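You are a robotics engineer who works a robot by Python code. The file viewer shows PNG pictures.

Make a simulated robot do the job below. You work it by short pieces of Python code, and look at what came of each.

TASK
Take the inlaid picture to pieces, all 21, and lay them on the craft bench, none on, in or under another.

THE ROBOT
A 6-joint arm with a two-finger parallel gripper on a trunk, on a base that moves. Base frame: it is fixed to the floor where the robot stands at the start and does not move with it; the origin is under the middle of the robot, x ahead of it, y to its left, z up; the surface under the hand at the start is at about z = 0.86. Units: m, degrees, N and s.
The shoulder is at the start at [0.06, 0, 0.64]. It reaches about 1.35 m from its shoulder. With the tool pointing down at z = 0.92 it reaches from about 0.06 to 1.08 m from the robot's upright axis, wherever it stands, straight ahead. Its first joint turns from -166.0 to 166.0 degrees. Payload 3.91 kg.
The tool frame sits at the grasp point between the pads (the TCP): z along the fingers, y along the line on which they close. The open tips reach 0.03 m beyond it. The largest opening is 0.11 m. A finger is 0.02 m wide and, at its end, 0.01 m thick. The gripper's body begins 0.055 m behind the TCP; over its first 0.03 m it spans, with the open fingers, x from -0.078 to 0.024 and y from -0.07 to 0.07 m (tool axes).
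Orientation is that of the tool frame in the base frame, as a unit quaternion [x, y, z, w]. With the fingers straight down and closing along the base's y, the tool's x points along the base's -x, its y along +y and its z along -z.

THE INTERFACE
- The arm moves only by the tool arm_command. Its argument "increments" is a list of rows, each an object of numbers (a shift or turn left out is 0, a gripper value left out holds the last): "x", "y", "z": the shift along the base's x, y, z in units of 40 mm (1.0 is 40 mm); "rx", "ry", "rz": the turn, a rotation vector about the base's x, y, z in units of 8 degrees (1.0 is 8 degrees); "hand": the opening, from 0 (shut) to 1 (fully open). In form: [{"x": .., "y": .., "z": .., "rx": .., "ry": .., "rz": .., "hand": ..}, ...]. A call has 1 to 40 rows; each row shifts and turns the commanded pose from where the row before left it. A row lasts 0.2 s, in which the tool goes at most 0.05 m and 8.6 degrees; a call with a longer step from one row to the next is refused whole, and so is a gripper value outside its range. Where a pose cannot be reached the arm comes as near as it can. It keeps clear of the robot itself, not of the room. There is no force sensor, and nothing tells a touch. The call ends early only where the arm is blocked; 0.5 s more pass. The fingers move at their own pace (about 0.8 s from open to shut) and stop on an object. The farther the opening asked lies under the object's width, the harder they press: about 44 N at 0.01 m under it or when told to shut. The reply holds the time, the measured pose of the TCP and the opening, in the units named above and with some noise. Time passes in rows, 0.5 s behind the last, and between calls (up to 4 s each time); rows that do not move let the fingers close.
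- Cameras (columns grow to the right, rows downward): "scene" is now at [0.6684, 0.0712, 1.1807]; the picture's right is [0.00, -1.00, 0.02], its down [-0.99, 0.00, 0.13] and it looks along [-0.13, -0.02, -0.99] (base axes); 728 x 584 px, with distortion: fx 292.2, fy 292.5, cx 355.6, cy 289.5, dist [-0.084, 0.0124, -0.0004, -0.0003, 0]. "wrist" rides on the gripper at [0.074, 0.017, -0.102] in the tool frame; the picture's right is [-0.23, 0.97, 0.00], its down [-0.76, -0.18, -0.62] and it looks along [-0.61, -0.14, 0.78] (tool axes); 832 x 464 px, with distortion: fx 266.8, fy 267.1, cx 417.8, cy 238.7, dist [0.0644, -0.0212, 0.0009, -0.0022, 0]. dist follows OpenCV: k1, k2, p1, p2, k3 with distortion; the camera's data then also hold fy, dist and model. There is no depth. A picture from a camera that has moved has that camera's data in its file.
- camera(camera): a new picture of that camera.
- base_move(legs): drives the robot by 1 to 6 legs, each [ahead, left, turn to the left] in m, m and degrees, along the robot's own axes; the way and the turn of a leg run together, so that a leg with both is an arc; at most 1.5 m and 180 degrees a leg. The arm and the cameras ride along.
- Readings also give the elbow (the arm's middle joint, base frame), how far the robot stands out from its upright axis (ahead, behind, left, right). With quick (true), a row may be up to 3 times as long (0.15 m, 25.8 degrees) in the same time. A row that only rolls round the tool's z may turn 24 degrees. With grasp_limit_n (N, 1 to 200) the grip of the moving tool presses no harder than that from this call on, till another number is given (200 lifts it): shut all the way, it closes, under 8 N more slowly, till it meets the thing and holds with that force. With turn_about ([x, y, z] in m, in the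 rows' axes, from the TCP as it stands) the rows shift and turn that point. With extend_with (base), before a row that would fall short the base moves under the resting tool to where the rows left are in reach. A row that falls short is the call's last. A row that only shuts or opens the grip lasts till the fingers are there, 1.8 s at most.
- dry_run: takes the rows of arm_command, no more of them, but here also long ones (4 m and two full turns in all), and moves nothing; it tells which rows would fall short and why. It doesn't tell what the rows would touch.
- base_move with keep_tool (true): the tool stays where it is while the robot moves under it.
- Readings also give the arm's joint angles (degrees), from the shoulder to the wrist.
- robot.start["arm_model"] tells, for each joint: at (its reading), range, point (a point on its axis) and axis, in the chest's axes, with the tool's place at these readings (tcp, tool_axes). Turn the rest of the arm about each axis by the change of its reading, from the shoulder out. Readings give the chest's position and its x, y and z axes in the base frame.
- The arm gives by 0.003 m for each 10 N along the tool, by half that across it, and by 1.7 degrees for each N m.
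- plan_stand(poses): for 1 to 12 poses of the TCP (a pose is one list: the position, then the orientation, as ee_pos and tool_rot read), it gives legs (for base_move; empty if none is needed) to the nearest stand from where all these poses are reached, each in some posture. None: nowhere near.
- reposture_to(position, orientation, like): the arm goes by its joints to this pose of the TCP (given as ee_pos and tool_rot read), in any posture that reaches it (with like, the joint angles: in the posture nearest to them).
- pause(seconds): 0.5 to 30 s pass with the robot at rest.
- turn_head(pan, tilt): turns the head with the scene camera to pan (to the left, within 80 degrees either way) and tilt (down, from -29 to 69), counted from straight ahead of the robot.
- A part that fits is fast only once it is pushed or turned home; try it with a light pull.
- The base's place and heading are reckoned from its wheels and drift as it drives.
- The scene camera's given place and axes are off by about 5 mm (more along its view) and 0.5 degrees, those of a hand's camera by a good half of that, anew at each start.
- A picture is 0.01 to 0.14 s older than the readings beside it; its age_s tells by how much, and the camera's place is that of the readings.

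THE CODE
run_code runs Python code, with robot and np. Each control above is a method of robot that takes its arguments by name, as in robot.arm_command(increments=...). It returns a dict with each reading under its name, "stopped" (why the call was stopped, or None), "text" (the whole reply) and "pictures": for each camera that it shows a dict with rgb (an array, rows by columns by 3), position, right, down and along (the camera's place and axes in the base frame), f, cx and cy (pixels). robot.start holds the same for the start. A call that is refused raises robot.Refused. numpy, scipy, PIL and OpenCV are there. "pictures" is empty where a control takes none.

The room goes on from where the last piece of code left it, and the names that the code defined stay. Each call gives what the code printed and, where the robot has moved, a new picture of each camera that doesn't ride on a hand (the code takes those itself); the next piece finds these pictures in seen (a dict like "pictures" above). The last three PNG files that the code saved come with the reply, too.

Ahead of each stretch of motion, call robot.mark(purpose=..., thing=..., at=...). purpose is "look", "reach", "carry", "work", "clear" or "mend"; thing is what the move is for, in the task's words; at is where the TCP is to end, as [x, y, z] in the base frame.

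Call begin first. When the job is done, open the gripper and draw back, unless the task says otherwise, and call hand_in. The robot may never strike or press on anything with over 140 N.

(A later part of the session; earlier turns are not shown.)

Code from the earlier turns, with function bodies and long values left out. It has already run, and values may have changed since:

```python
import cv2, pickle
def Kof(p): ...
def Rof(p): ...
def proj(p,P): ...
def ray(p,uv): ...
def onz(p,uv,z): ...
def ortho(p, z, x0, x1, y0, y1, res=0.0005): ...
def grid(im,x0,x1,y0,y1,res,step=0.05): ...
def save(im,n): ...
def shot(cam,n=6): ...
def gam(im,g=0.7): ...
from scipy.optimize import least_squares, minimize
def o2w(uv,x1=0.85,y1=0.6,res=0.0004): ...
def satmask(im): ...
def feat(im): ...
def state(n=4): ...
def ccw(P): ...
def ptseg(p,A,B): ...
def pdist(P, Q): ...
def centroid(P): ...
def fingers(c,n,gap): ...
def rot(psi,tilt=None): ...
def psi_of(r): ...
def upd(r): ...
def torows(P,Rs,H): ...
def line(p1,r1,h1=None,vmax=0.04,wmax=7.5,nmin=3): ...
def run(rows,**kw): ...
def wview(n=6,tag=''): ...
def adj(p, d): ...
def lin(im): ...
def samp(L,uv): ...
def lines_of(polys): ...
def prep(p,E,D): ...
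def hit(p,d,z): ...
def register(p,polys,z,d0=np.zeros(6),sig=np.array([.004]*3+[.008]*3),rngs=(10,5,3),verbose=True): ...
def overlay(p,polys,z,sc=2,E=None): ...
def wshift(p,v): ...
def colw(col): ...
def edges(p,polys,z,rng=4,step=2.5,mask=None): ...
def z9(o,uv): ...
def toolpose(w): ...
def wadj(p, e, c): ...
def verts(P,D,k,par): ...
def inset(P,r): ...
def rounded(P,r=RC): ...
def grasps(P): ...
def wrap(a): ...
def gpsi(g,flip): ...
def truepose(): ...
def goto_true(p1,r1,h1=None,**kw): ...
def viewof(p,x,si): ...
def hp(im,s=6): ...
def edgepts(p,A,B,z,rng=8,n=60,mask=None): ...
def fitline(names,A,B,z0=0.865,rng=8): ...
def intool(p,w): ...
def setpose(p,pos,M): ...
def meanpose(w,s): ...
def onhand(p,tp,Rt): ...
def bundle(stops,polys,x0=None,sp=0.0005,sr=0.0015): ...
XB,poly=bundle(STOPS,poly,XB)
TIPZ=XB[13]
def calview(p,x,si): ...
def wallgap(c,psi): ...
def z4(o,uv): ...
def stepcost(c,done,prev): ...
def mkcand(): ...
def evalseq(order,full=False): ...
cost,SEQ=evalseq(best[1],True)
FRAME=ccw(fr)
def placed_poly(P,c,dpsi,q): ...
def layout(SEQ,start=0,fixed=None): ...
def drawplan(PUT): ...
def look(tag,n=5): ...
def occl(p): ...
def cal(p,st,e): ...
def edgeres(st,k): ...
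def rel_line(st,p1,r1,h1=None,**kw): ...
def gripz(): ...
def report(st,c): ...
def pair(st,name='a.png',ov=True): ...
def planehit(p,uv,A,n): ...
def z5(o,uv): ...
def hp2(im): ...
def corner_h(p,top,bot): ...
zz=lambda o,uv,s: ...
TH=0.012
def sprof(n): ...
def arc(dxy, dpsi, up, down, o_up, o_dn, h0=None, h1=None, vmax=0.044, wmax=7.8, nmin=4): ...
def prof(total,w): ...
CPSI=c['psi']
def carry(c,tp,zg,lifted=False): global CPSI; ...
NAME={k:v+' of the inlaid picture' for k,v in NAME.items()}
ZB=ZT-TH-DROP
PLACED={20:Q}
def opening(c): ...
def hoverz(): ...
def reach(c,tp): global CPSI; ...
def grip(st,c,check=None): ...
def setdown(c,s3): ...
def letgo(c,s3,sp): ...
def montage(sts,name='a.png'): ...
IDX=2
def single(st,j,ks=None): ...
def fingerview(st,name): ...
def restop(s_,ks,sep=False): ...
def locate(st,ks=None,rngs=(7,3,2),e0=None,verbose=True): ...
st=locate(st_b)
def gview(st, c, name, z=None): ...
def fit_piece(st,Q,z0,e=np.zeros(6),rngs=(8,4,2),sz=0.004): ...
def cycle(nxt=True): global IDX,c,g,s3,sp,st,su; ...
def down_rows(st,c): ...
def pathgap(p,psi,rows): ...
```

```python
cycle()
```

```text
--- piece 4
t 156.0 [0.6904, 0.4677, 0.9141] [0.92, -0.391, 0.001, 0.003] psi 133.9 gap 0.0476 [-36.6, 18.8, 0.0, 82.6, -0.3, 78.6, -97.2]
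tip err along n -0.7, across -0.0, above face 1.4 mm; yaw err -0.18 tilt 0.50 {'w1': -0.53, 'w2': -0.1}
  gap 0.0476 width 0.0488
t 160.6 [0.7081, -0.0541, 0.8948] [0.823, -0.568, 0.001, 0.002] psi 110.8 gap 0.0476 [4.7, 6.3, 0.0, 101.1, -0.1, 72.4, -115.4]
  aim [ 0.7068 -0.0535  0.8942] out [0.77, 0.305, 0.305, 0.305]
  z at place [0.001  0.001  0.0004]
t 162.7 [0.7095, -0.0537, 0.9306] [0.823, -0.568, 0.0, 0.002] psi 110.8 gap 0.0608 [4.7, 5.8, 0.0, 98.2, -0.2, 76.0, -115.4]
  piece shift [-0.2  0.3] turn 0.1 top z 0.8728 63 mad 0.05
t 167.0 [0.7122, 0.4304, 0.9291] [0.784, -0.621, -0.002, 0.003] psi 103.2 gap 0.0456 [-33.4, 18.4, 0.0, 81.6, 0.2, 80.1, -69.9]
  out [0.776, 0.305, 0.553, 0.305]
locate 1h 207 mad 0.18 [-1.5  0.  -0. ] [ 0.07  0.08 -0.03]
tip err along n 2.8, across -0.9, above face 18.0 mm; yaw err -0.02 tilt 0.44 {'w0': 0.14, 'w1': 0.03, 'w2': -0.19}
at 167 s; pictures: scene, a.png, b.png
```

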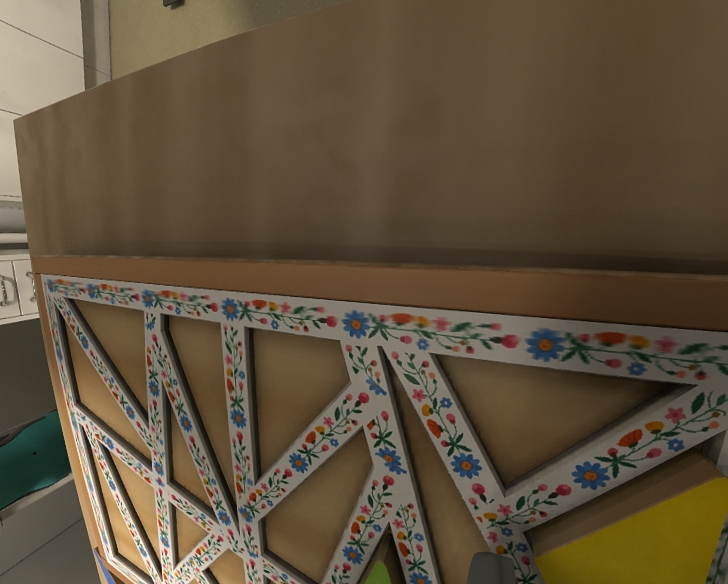

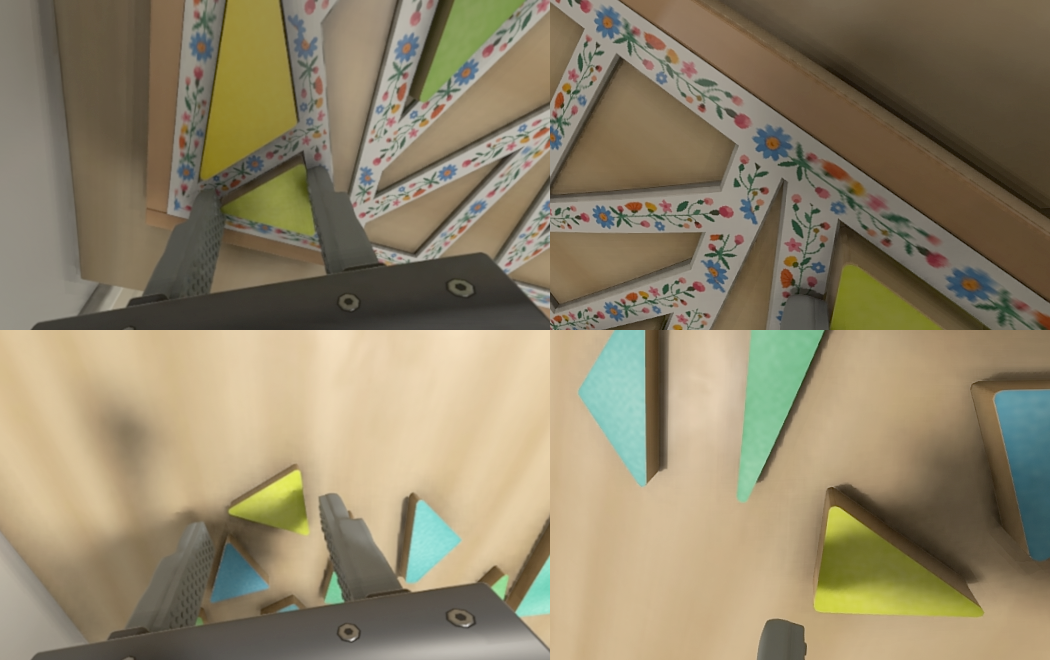

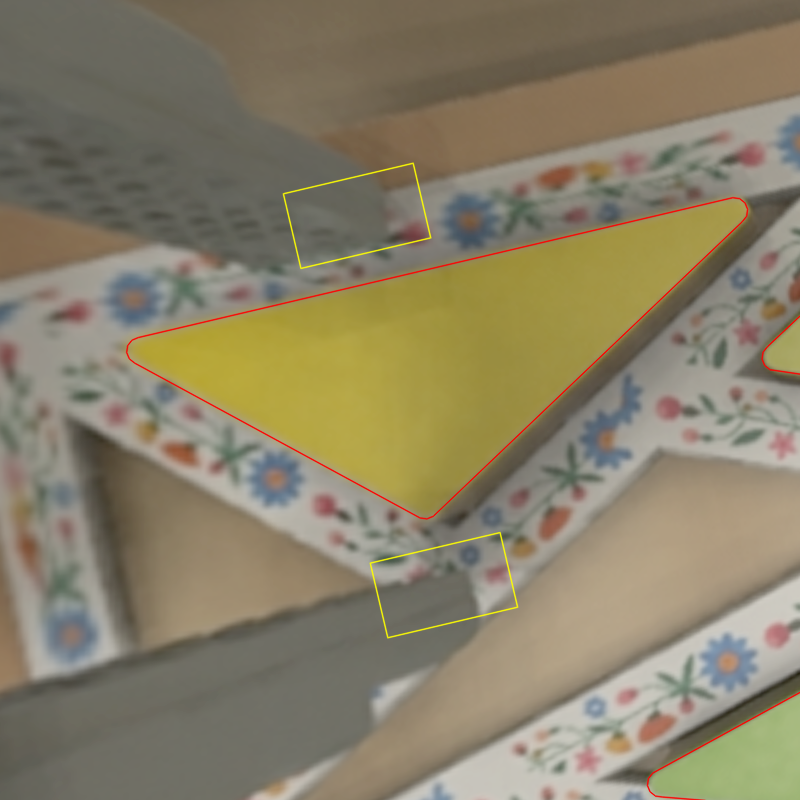

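```python
cycle()
```

```text
--- piece 1
t 169.2 [0.7159, 0.43, 0.9136] [0.784, -0.62, -0.001, 0.002] psi 103.3 gap 0.0357 [-33.3, 18.8, 0.0, 82.7, 0.0, 78.6, -70.0]
tip err along n -0.3, across 0.1, above face 2.0 mm; yaw err 0.07 tilt 0.33 {'w0': -0.01, 'w1': 0.09, 'w2': -0.22}
  gap 0.0357 width 0.0364
t 173.4 [0.7789, -0.0091, 0.8975] [0.842, -0.539, 0.001, 0.003] psi 114.8 gap 0.0357 [0.6, 12.9, 0.0, 92.7, -0.5, 74.3, -115.2]
  aim [ 0.7798 -0.009   0.8948] out [0.842, 0.305, 0.305, 0.305]
  z at place [0.0018 0.0007 0.0025]
t 175.7 [0.7815, -0.0088, 0.9293] [0.842, -0.539, 0.001, 0.003] psi 114.8 gap 0.0485 [0.6, 12.4, 0.0, 89.8, -0.4, 77.7, -115.3]
  piece shift [ 1.3 -0. ] turn -0.2 top z 0.8740 87 mad 0.03
t 179.6 [0.6631, 0.3476, 0.931] [0.859, -0.512, 0.0, 0.004] psi 118.4 gap 0.0396 [-30.0, 10.1, 0.0, 92.7, -0.2, 77.3, -88.3]
  out [0.727, 0.305, 0.465, 0.305]
locate 7h 327 mad 0.20 [-1.8  0.   0. ] [ 0.06  0.07 -0.02]
tip err along n 1.7, across -1.8, above face 19.4 mm; yaw err -0.40 tilt 0.37 {'w0': 0.05, 'w1': 0.05, 'w2': 0.07}
at 180 s; pictures: scene, a.png, b.png
```

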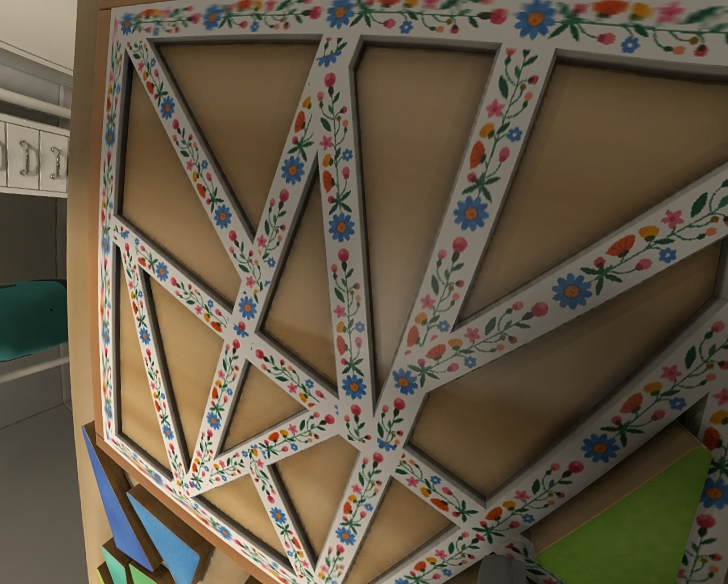

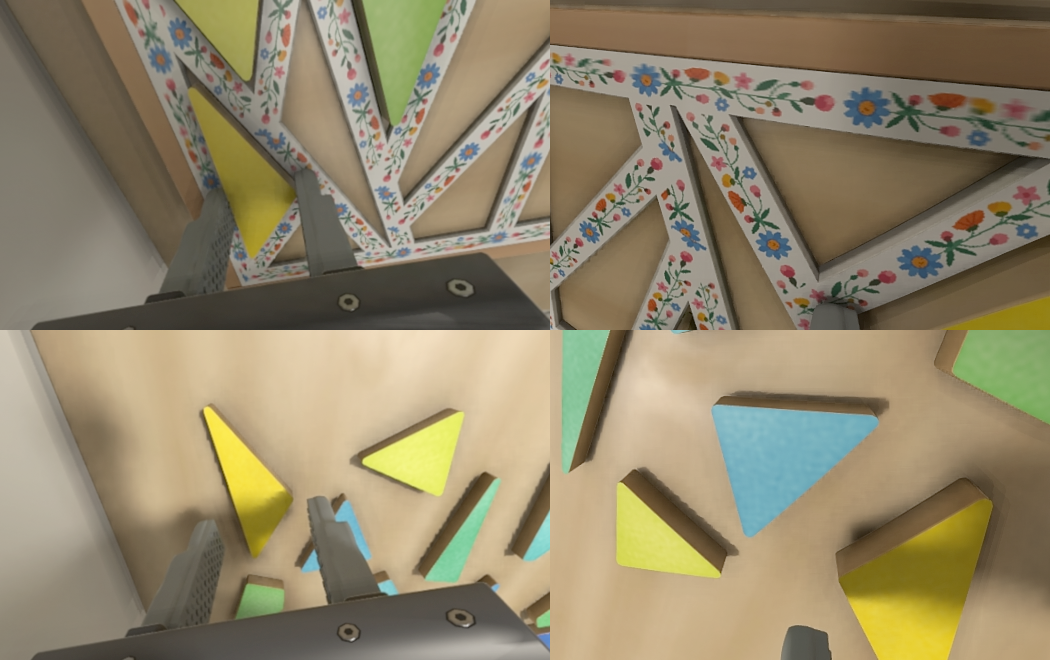

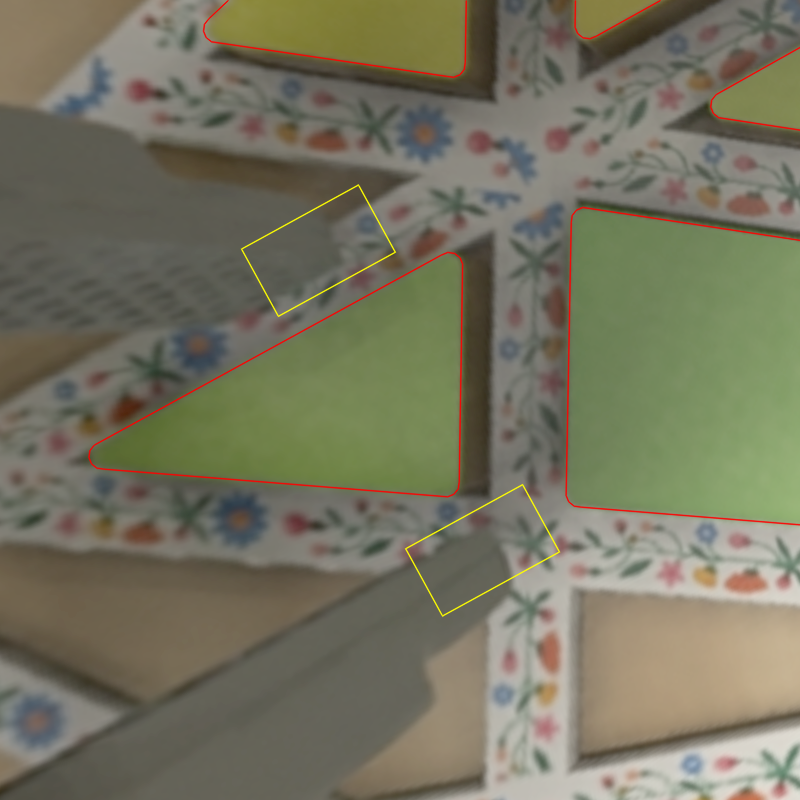

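```python
cycle()
```

```text
--- piece 7
t 181.8 [0.6654, 0.3472, 0.9127] [0.86, -0.51, 0.0, 0.003] psi 118.7 gap 0.0313 [-29.9, 10.5, 0.0, 94.1, -0.3, 75.5, -88.7]
tip err along n -0.4, across -0.2, above face 1.7 mm; yaw err -0.10 tilt 0.24 {'w0': 0.18, 'w1': -0.69}
  gap 0.0313 width 0.0324
t 186.5 [0.5537, -0.099, 0.8966] [0.89, -0.456, 0.001, 0.003] psi 125.7 gap 0.0313 [11.2, -7.5, 0.0, 116.2, -0.4, 71.3, -136.8]
  aim [ 0.5525 -0.0982  0.8945] out [0.613, 0.305, 0.305, 0.305]
  z at place [0.0014 0.0007 0.0019]
t 188.4 [0.5538, -0.0975, 0.9278] [0.889, -0.457, 0.0, 0.003] psi 125.6 gap 0.044 [11.1, -8.2, 0.0, 113.3, -0.4, 74.9, -136.7]
  piece shift [-0.2  1.3] turn -0.2 top z 0.8730 56 mad 0.05
t 192.5 [0.7245, 0.3491, 0.9315] [0.918, -0.398, -0.001, 0.001] psi 133.1 gap 0.0414 [-27.7, 15.3, 0.0, 85.8, 0.0, 78.8, -105.4]
  out [0.786, 0.305, 0.452, 0.305]
locate 2h 331 mad 0.17 [-1.5  0.  -0.6] [ 0.04  0.1  -0.06]
tip err along n 0.9, across -1.3, above face 20.2 mm; yaw err -0.23 tilt 0.16 {'w0': 0.03, 'w1': 0.12, 'w2': 0.02}
at 193 s; pictures: scene, a.png, b.png
```

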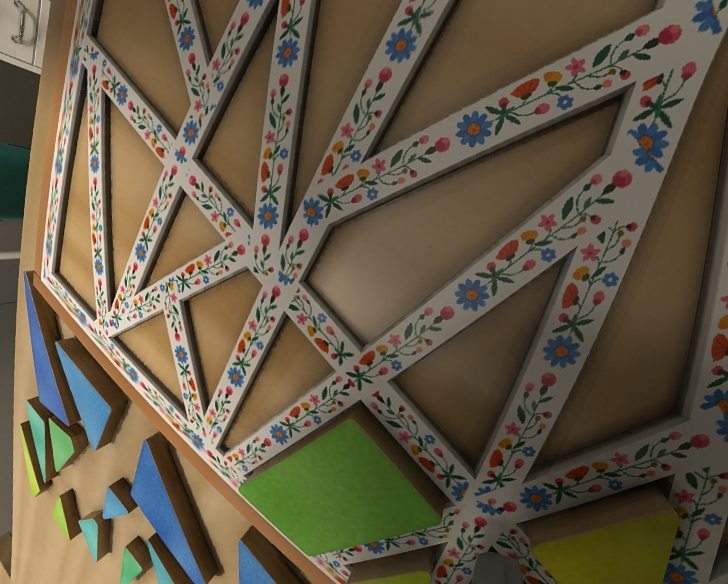

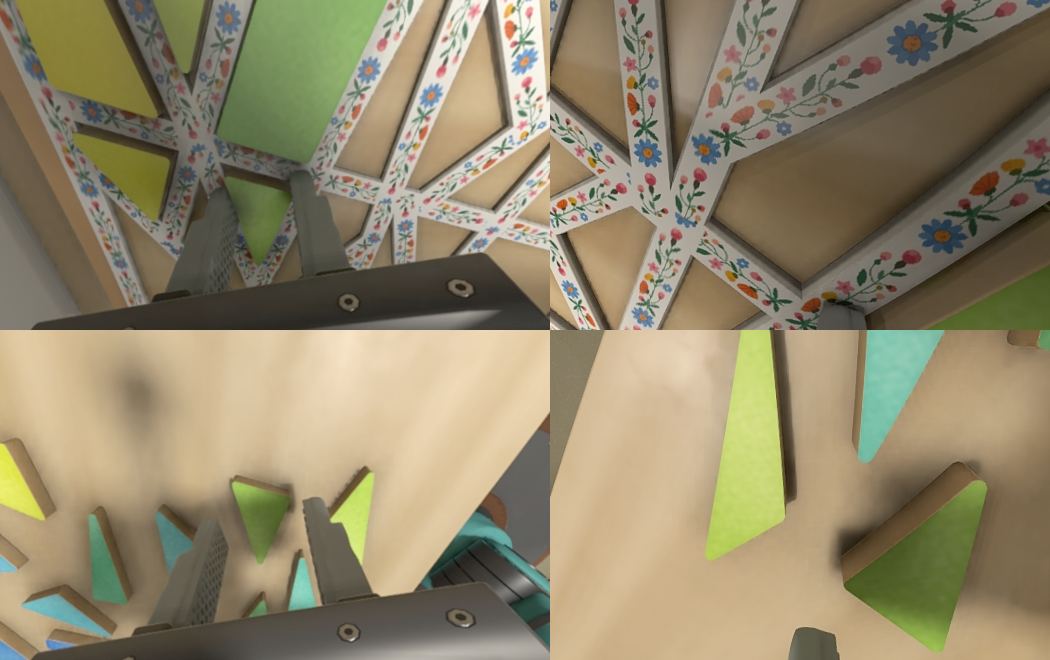

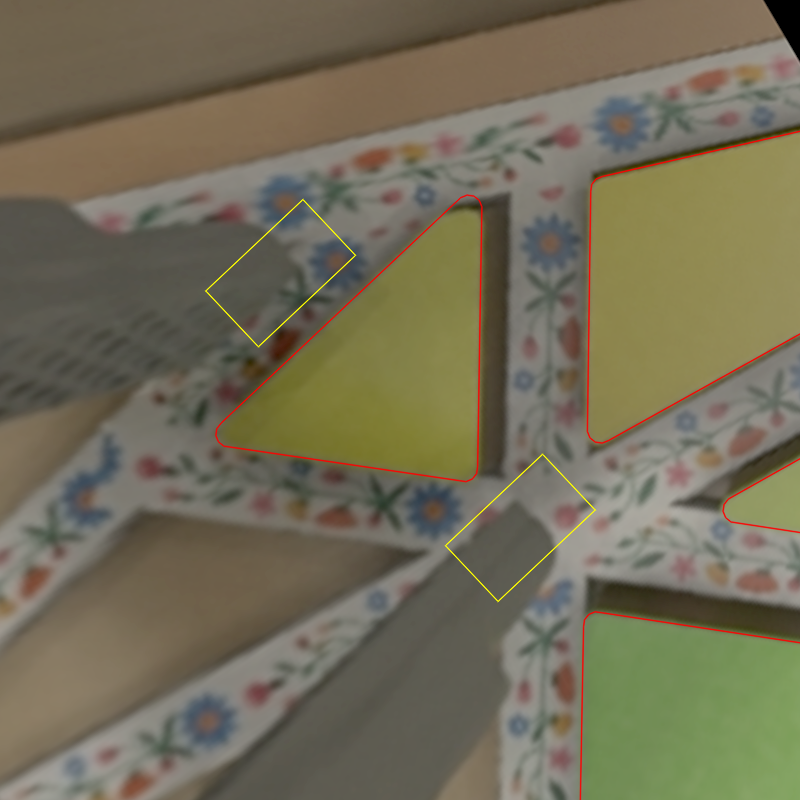

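```python
cycle()
```

```text
--- piece 2
t 194.7 [0.7259, 0.3484, 0.9138] [0.917, -0.398, -0.001, 0.003] psi 133.1 gap 0.0308 [-27.7, 15.6, 0.0, 87.2, -0.1, 77.2, -105.4]
tip err along n 0.7, across -0.4, above face 1.9 mm; yaw err -0.26 tilt 0.30 {'w0': 0.81, 'w1': 0.22, 'w2': -0.45}
  gap 0.0308 width 0.0320
t 199.8 [0.6361, -0.1087, 0.8958] [0.891, -0.454, -0.002, 0.003] psi 126.0 gap 0.0308 [10.5, 0.4, 0.0, 108.0, -0.3, 71.6, -136.5]
  aim [ 0.6357 -0.1078  0.8947] out [0.697, 0.305, 0.305, 0.305]
  z at place [0.0006 0.0002 0.0009]
t 201.6 [0.6366, -0.1078, 0.9287] [0.891, -0.454, -0.002, 0.003] psi 126.0 gap 0.0438 [10.5, -0.2, 0.0, 105.2, -0.3, 75.1, -136.5]
  piece shift [-0.5 -0.4] turn 0.1 top z 0.8727 45 mad 0.05
t 205.6 [0.7414, 0.3094, 0.9314] [0.862, -0.506, 0.002, 0.002] psi 119.2 gap 0.04 [-24.5, 15.1, 0.0, 86.0, -0.3, 78.7, -94.6]
  out [0.803, 0.305, 0.426, 0.305]
locate 3h 197 mad 0.13 [-1.3  0.3 -0.4] [0.04 0.09 0.01]
tip err along n -2.0, across -0.2, above face 20.1 mm; yaw err 0.00 tilt 0.22 {'w0': 0.2, 'w1': 0.01, 'w2': 0.11, 'w3': 0.1}
at 206 s; pictures: scene, a.png, b.png
```

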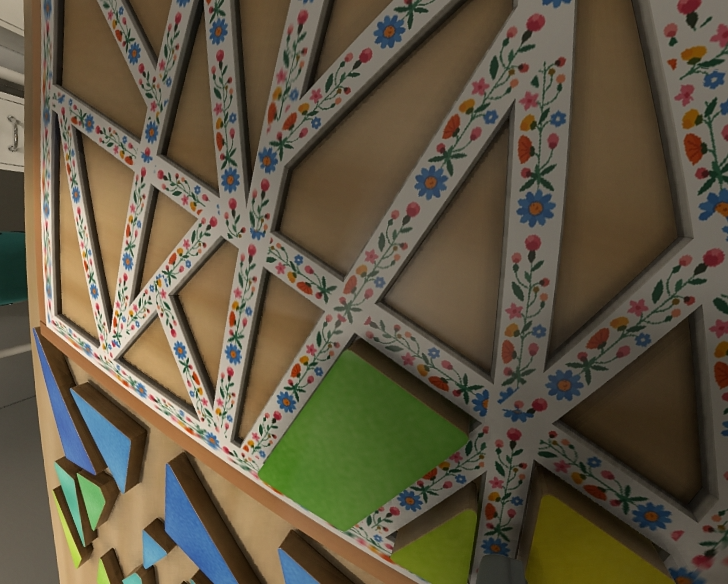

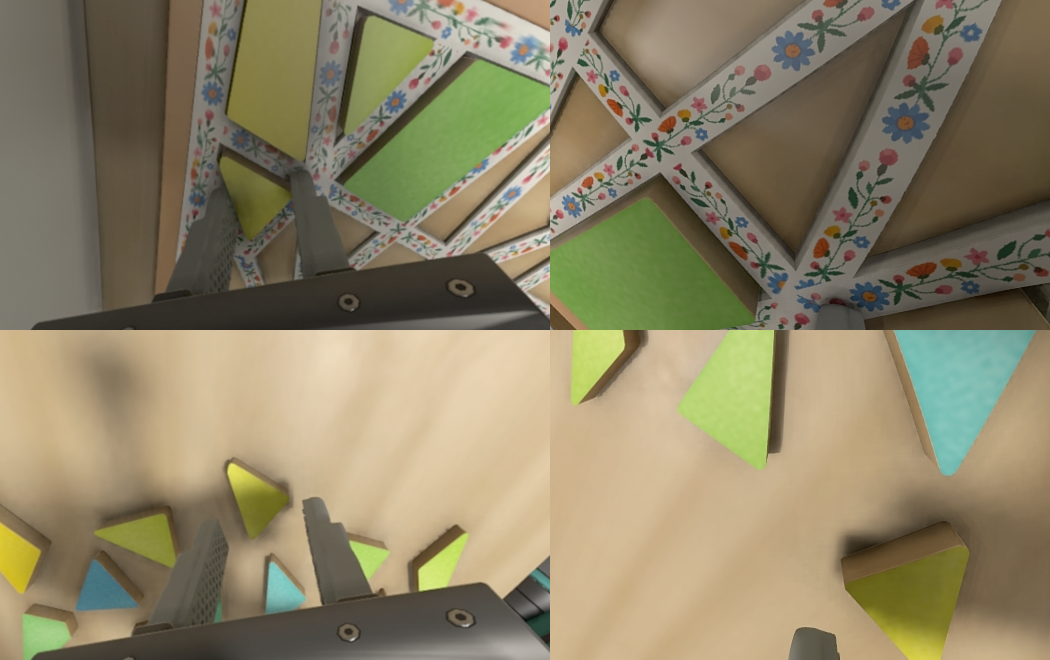

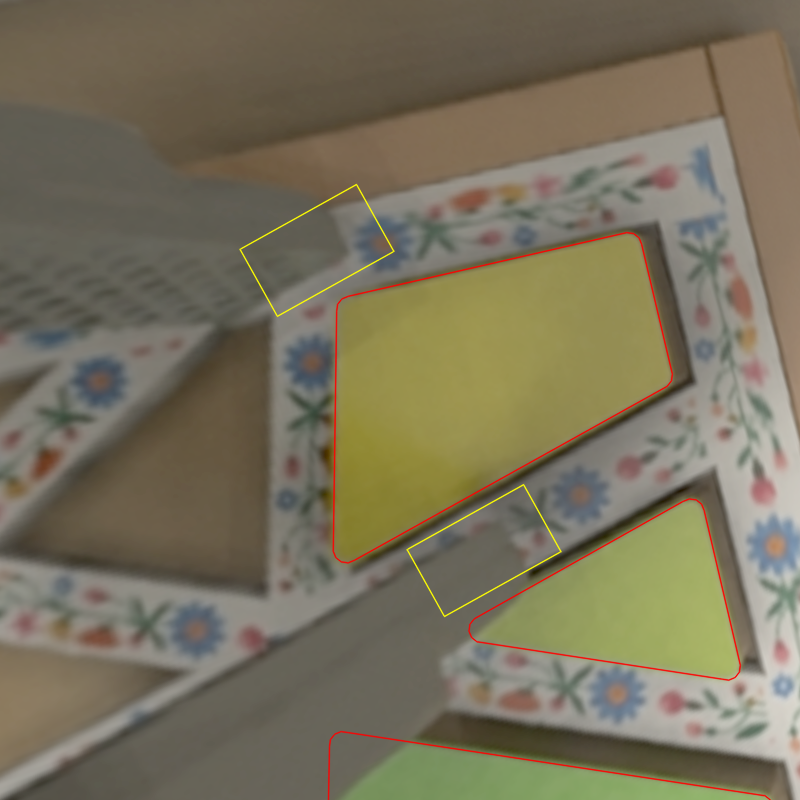

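```python
cycle()
```

```text
--- piece 3
t 206.7 [0.7439, 0.3101, 0.9138] [0.862, -0.506, 0.002, 0.002] psi 119.2 gap 0.04 [-24.5, 15.5, 0.0, 87.3, -0.3, 77.0, -94.6]
tip err along n 0.1, across -0.1, above face 2.1 mm; yaw err 0.04 tilt 0.27 {'w0': 0.28, 'w1': 0.0, 'w2': 0.08, 'w3': -0.02}
t 207.5 [0.7438, 0.3117, 0.9129] [0.862, -0.506, 0.001, 0.003] psi 119.2 gap 0.0342 [-24.5, 15.6, 0.0, 87.2, -0.4, 77.2, -94.5]
tip err along n 0.1, across 0.3, above face 1.1 mm; yaw err -0.20 tilt 0.33 {'w0': -0.08, 'w1': -0.18, 'w2': 0.06, 'w3': 0.08}
  gap 0.0342 width 0.0352
t 211.4 [0.7724, -0.0748, 0.8959] [0.711, -0.703, 0.001, 0.001] psi 90.6 gap 0.0342 [5.9, 12.5, 0.0, 93.3, -0.1, 74.0, -96.6]
  aim [ 0.7714 -0.0717  0.8939] out [0.829, 0.305, 0.305, 0.305]
  z at place [0.0015 0.0014 0.0018]
t 213.5 [0.772, -0.0734, 0.9292] [0.711, -0.703, 0.0, 0.001] psi 90.6 gap 0.0476 [5.9, 12.0, 0.0, 90.3, -0.1, 77.6, -96.6]
  piece shift [-0.1 -0.1] turn 0.1 top z 0.8736 73 mad 0.04
t 217.1 [0.715, 0.2696, 0.9324] [-0.65, 0.76, 0.001, -0.003] psi 81.1 gap 0.0313 [-22.4, 11.3, 0.0, 91.1, 0.0, 77.8, -58.7]
  out [0.776, 0.305, 0.395, 0.305]
locate 6h 98 mad 0.07 [-1.   0.3 -0.4] [0.05 0.08 0.02]
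tip err along n -1.1, across 1.4, above face 20.6 mm; yaw err -0.23 tilt 0.37 {'w0': -0.05, 'w1': 0.04, 'w2': 0.04}
at 217 s; pictures: scene, a.png, b.png
```

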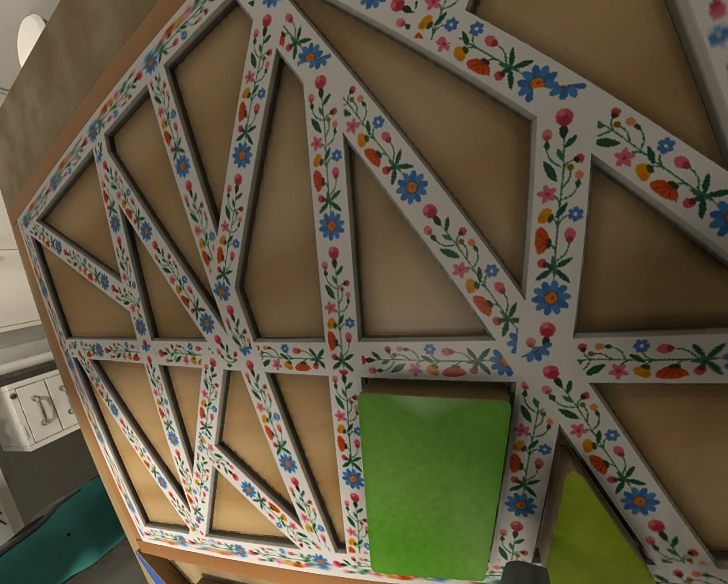

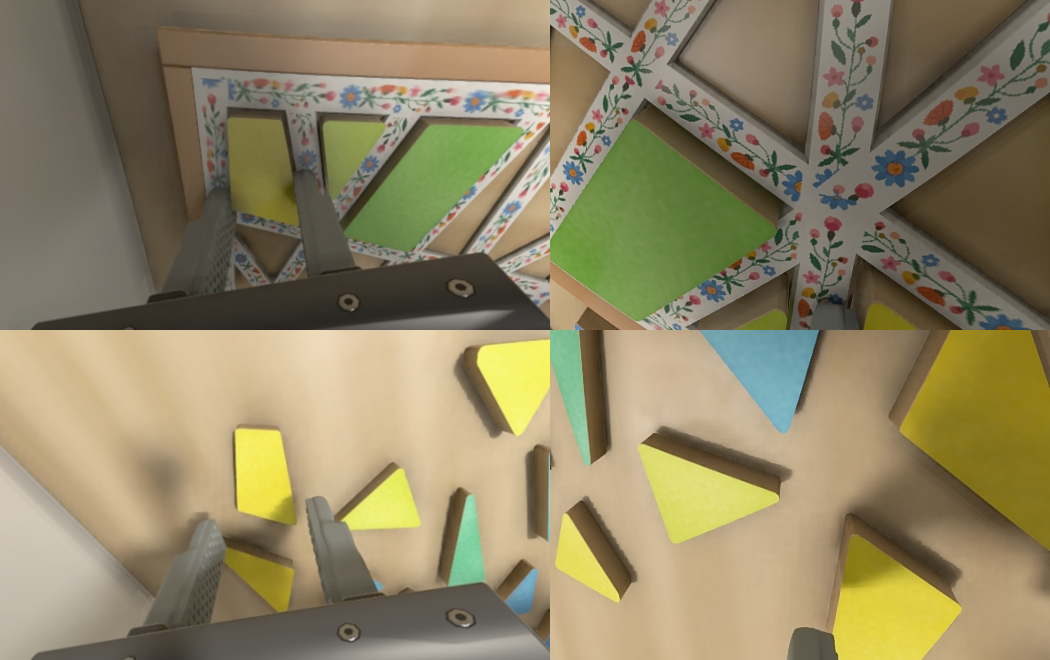

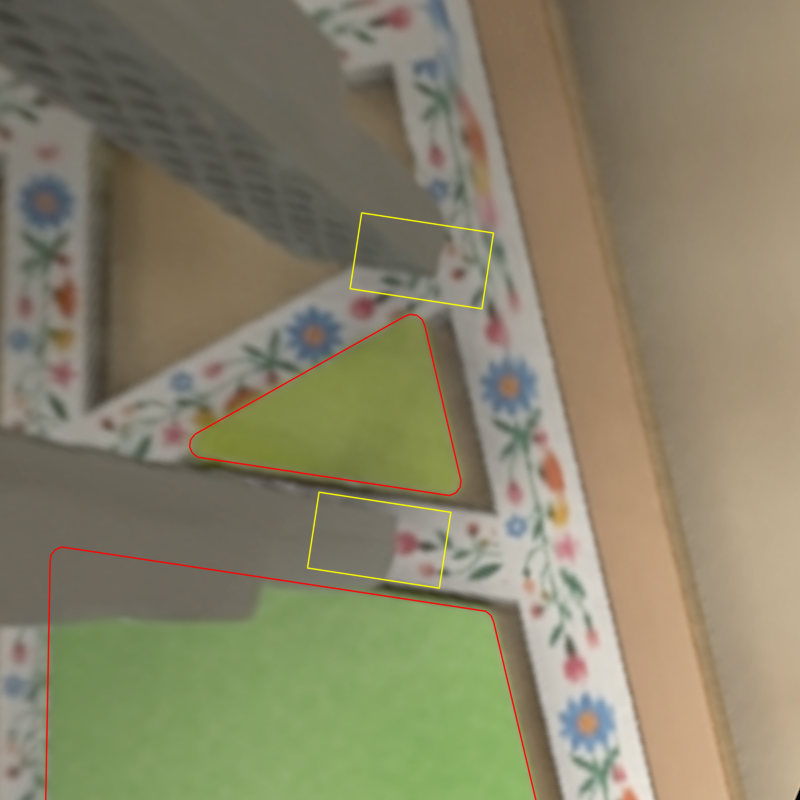

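```python
cycle()
```

```text
--- piece 6
t 218.3 [0.7159, 0.2684, 0.9117] [-0.65, 0.76, 0.001, -0.003] psi 81.1 gap 0.0313 [-22.3, 11.6, 0.0, 92.9, 0.0, 75.7, -58.8]
tip err along n -0.6, across 0.2, above face 0.3 mm; yaw err -0.22 tilt 0.37 {'w1': 0.03, 'w2': -0.02}
t 219.2 [0.7157, 0.2684, 0.9119] [-0.65, 0.76, 0.001, -0.005] psi 81.1 gap 0.0252 [-22.3, 11.6, 0.0, 92.8, -0.1, 75.8, -58.8]
tip err along n -0.7, across -0.2, above face 1.0 mm; yaw err -0.29 tilt 0.51 {'w1': -0.56, 'w2': -0.17}
  gap 0.0252 width 0.0261
t 224.2 [0.539, -0.1624, 0.8963] [-0.658, 0.753, 0.002, -0.004] psi 82.3 gap 0.0252 [18.6, -7.2, 0.0, 116.0, -0.3, 71.4, -100.7]
  aim [ 0.5391 -0.1618  0.8938] out [0.602, 0.305, 0.305, 0.305]
  z at place [0.0004 0.0002 0.0023]
t 226.4 [0.5394, -0.1602, 0.9273] [-0.658, 0.753, 0.002, -0.004] psi 82.3 gap 0.0383 [18.4, -7.9, 0.0, 113.2, -0.2, 75.0, -100.6]
  piece shift [-1.  -0.1] turn 0.1 top z 0.8745 34 mad 0.04
t 230.8 [0.6664, 0.284, 0.9316] [-0.664, 0.748, 0.001, -0.002] psi 83.2 gap 0.0524 [-25.1, 7.6, 0.0, 95.9, 0.1, 76.6, -58.1]
  out [0.729, 0.305, 0.409, 0.305]
locate 8h 92 mad 0.08 [-1.   0.8  0. ] [ 0.05  0.09 -0.01]
tip err along n -1.1, across -1.6, above face 20.3 mm; yaw err -0.23 tilt 0.30 {'w0': 0.02, 'w1': -0.01, 'w2': 0.05, 'w3': 0.01}
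at 231 s; pictures: scene, a.png, b.png
```

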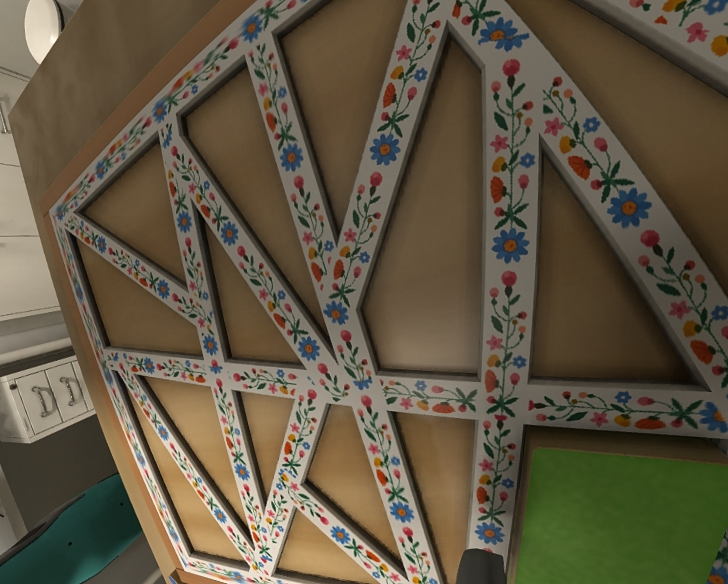

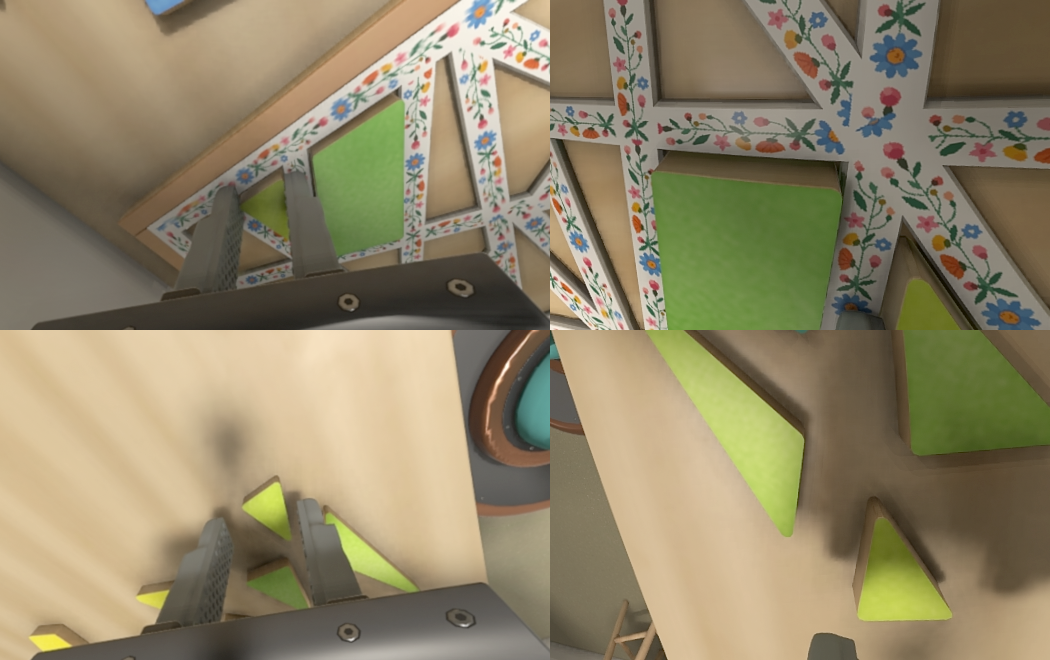

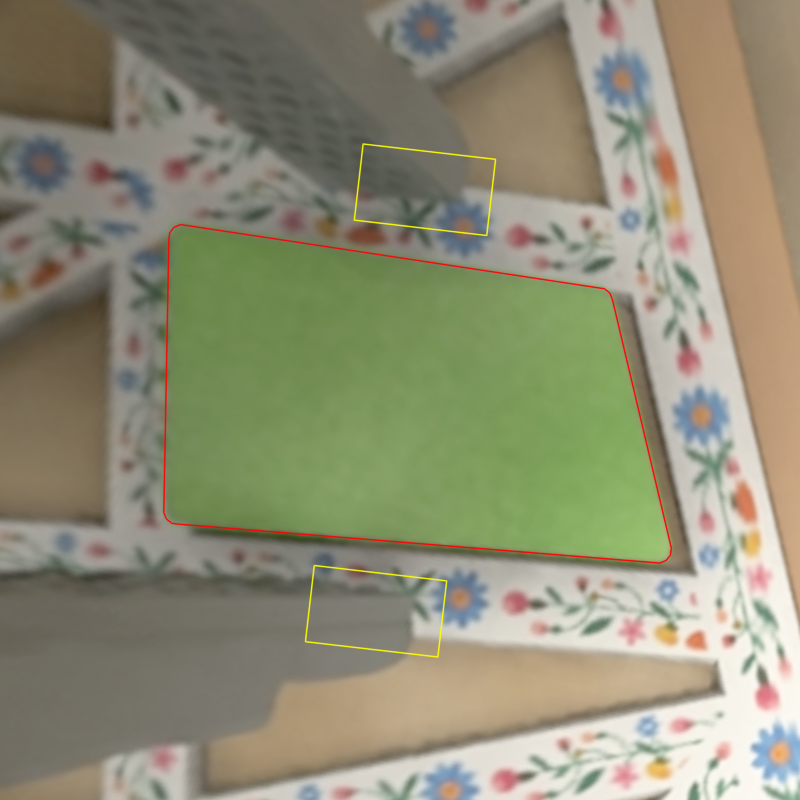

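```python
c=SEQ[IDX]; g=c['g']; s3=grip(st,c); c['s3']=s3; sp=setdown(c,s3)
END=np.array([0.53,-0.09,1.17])
robot.mark(purpose='clear',thing=NAME[8],at=[float(v) for v in END])
rows=[dict(hand=(g['w']+0.012)/0.11)]+[dict(z=float(z/0.04)) for z in(0.005,0.013,0.022)]
d=END-sp['c']-[0,0,0.040]; n=13; s=sprof(n); w=np.array([28,30,30,30,28,26,22,18,14,10,6,3,1.]); w/=w.sum()
h0=rows[0]['hand']
for i in range(n): rows.append(dict(x=float(d[0]*s[i]/0.04),y=float(d[1]*s[i]/0.04),z=float(d[2]*w[i]/0.04),rz=float((12-CPSI)*s[i]/8),hand=1.0 if i>=1 else h0))
print(max(abs(r_.get('rz',0)) for r_ in rows)*8, pathgap(sp['c'],CPSI,rows))
r=run(rows); CPSI=12; IDX+=1
se=look('end',10); SE=cal(se['raw'][1],se,np.zeros(6)); WE=cal(se['raw'][0],se,np.zeros(6))
tip=s3['tp']+s3['R'].apply([0,0,TIPZ]); PLACED[8]=placed_poly(poly[8],tip[:2],c['dpsi'],sp['c'][:2])
b=(0.33,0.92,-0.28,0.6); res=0.0006; im=gam(ortho(SE,ZB+TH,*b,res=res))
save(grid(im,*b,res,0.1),'a.png')
f=lambda Q: np.round(np.c_[(b[3]-Q[:,1])/res,(b[1]-Q[:,0])/res]).astype(np.int32)
for k,Q in PLACED.items(): cv2.polylines(im,[f(rounded(Q))],True,(255,0,0),1); cv2.putText(im,str(k),tuple((f(centroid(Q)[None])[0]+[-8,5]).tolist()),0,0.5,(0,0,0),1)
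save(im,'b.png')
ks=sorted(PLACED); print(len(ks),'least gap mm',sorted((round(pdist(rounded(PLACED[a]),rounded(PLACED[b_]))*1e3,1),a,b_) for a in ks for b_ in ks if a<b_)[:4],'to frame',min(pdist(rounded(PLACED[a]),FRAME) for a in ks))
```

```text
t 233.0 [0.6673, 0.2857, 0.9129] [-0.664, 0.748, 0.002, -0.004] psi 83.2 gap 0.0419 [-25.2, 8.1, 0.0, 97.2, 0.0, 75.0, -58.0]
tip err along n 0.1, across -0.4, above face 1.1 mm; yaw err -0.23 tilt 0.52 {'w0': 0.04, 'w1': 0.01, 'w2': 0.11, 'w3': -0.04}
  gap 0.0419 width 0.0432
t 238.1 [0.6007, -0.1819, 0.8947] [-0.664, 0.748, 0.002, -0.004] psi 83.2 gap 0.0419 [18.5, -1.0, 0.0, 109.7, -0.2, 71.6, -101.6]
  aim [ 0.5988 -0.181   0.8939] out [0.664, 0.305, 0.305, 0.305]
  z at place [0.0016 0.0005 0.0006]
6.802897679702269 0.2035920185749921
t 242.3 [0.53, -0.089, 1.169] [-0.104, 0.995, -0.001, -0.004] psi 11.9 gap 0.1104 [10.7, -9.7, 0.0, 89.4, -0.2, 100.5, -22.6]
20 least gap mm [(np.float64(20.8), 12, 20), (np.float64(21.3), 4, 15), (np.float64(21.6), 10, 13), (np.float64(22.0), 13, 18)] to frame 0.036747304998886836
at 242 s; pictures: scene, a.png, b.png
```

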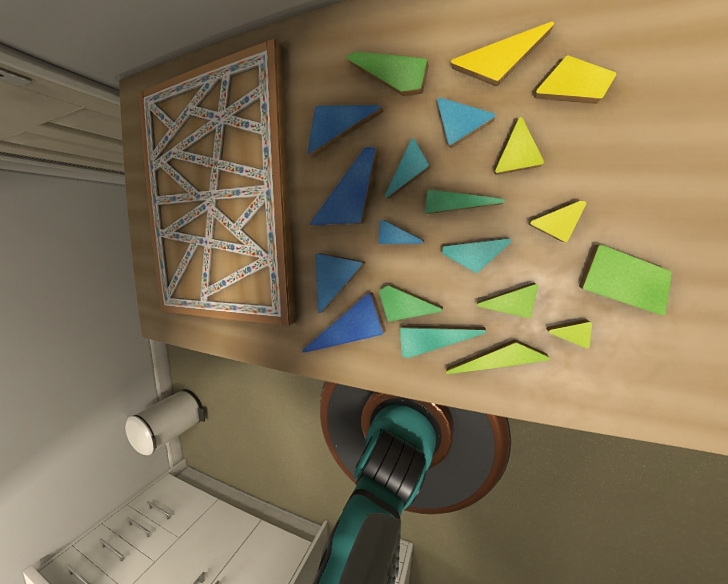

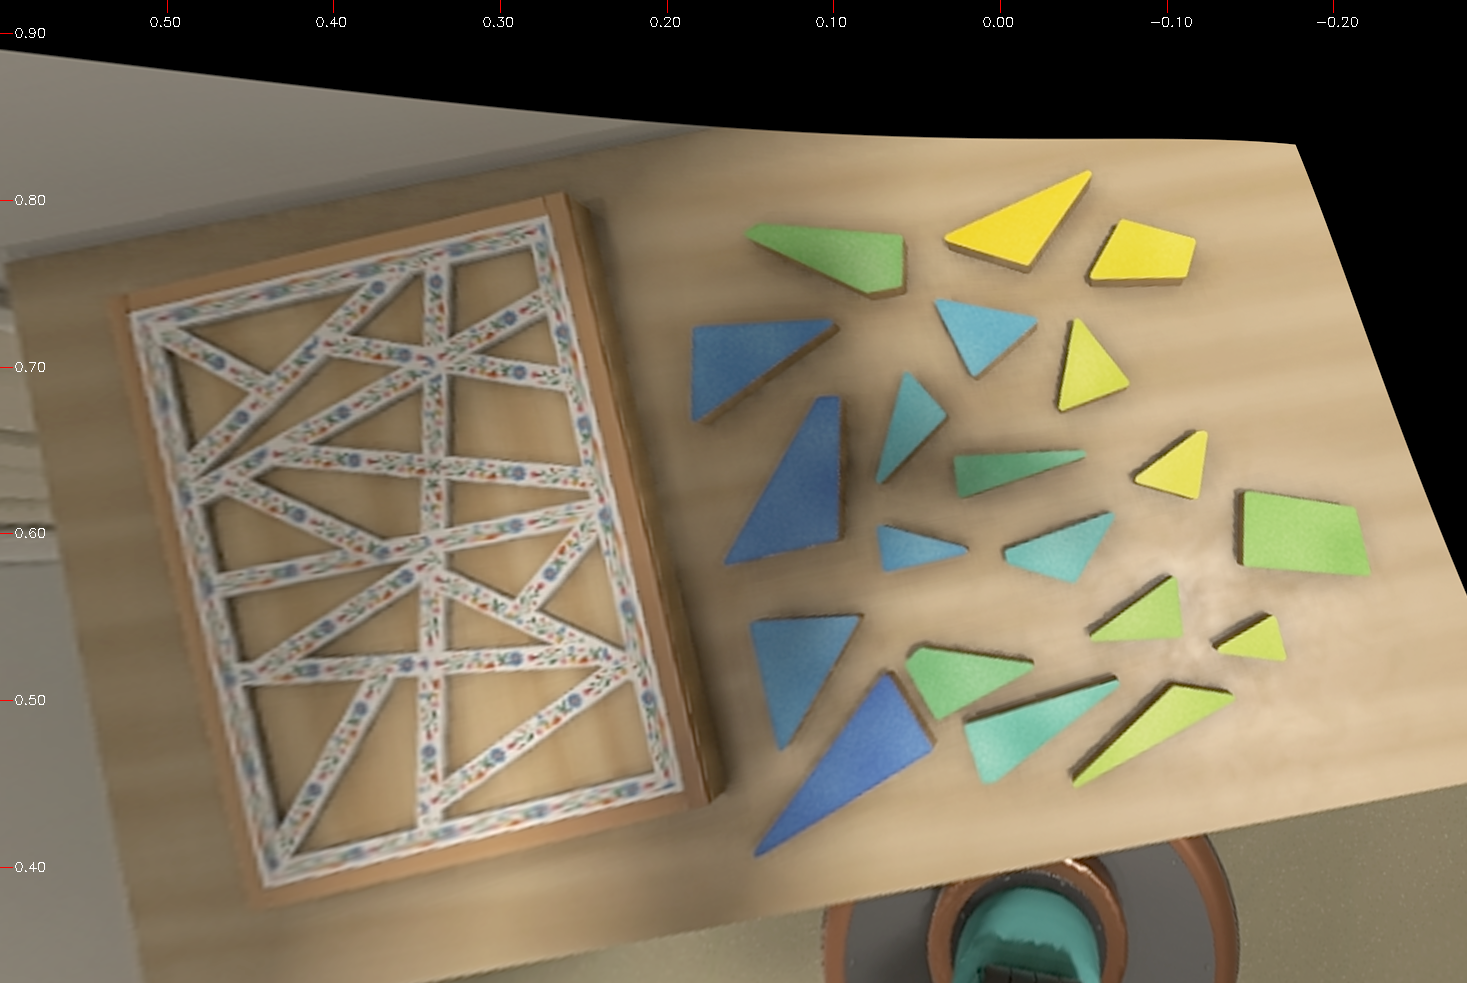

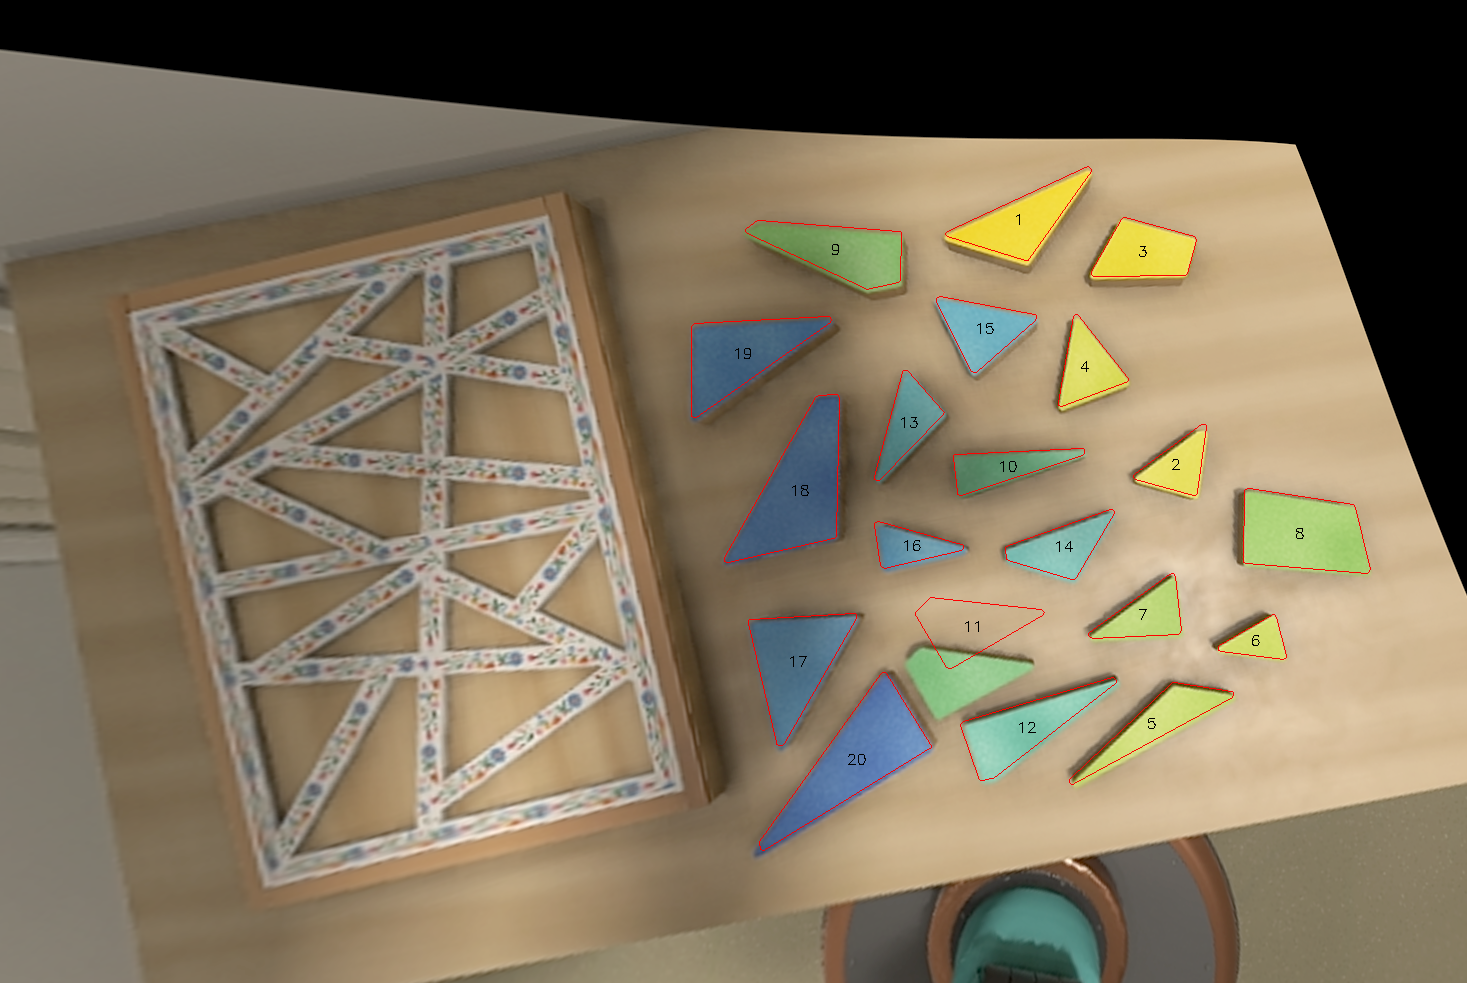

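```python
b=(0.44,0.62,-0.08,0.12); res=0.0005; f=lambda Q: np.round(np.c_[(b[3]-Q[:,1])/res,(b[1]-Q[:,0])/res]).astype(np.int32)
ims=[]
def tile(s_,j,lab):
    im=gam(ortho(cal(s_['raw'][j],s_,np.zeros(6)),ZB+TH,*b,res=res)); cv2.polylines(im,[f(rounded(PLACED[11]))],True,(255,0,0),1); cv2.putText(im,lab,(5,20),0,0.6,(255,255,255),2); return im
for n,key,j in((7,'su',1),(8,'su',0),(9,'su',0),(10,'sh',0),(10,'su',0),(11,'sh',0),(11,'sp',1),(11,'su',1),(12,'sh',1),(12,'su',1),(13,'sh',1),(15,'su',1)):
    ims.append(tile(SEQ[n][key],j,'%d %s %d'%(SEQ[n]['k'],key,j)))
save(np.vstack([np.hstack(ims[i:i+4]) for i in(0,4,8)]),'a.png')
b=(0.45,0.56,-0.05,0.10); save(gam(ortho(SE,ZB+TH,*b,res=0.00015)),'b.png')
def fit_s(p,Q,shift=(0,0)):
    c0=centroid(Q); x=np.array([*shift,0,ZB+TH]); mk=lambda x: placed_poly(Q,c0,np.degrees(x[2]),c0+x[:2])
    for rng in(5,3,2):
        P={0:mk(x)}; E=edges(p,P,x[3],rng); O=prep(p,E,lines_of(P))
        def ff(y):
            D=lines_of({0:mk(y)}); m=np.array([D[k][0] for k in O['keys']]); n=np.array([D[k][2] for k in O['keys']]); return np.r_[((hit(p,O['d'],y[3])-m)*n).sum(1)*O['sc'],(y[3]-ZB-TH)/0.0005]
        x=least_squares(ff,x,loss='soft_l1',f_scale=0.4,x_scale=[1e-3,1e-3,1e-2,1e-3]).x
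    return mk(x),x,np.median(abs(ff(x)))
NOW={}
for k,Q in PLACED.items():
    NOW[k],x,m=fit_s(SE,Q,(-0.030,0.006) if k==11 else (-0.001,0)); print(k,np.round(x[:2]*1e3,1),round(np.degrees(x[2]),1),round(m,2))
print(sorted((round(pdist(rounded(NOW[a]),rounded(NOW[b_]))*1e3,1),a,b_) for a in ks for b_ in ks if a<b_)[:5])
```

```text
20 [-1.3 -0.9] -0.2 0.2
17 [-1.6 -0.9] 0.2 0.05
18 [-1.2 -0.5] 0.1 0.14
19 [-1.9 -0.5] 0.0 0.08
16 [-2.1 -1.7] -0.0 0.06
9 [-2.2 -0.5] -0.0 0.11
11 [-30.9   6.2] -1.6 0.08
12 [-1.5 -1.8] 0.0 0.08
13 [-1.1 -1. ] 0.1 0.06
10 [-1.2 -0.4] -0.0 0.06
15 [-1.8  0.3] -0.0 0.17
14 [-2.1 -0.1] 0.0 0.1
5 [-2.2 -1. ] 0.1 0.06
4 [-2.2 -0.5] -0.3 0.08
1 [-2.5  0.1] -0.0 0.11
7 [-2.  -1.1] 0.1 0.06
2 [-2.  -0.6] -0.1 0.14
3 [-1.3  0.5] -0.0 0.11
6 [-0.9  0.1] 0.1 0.1
8 [-1.5 -0.1] 0.1 0.09
[(np.float64(10.4), 11, 12), (np.float64(10.6), 11, 20), (np.float64(21.3), 10, 13), (np.float64(21.5), 12, 20), (np.float64(22.2), 17, 20)]
at 242 s; pictures: a.png, b.png
```

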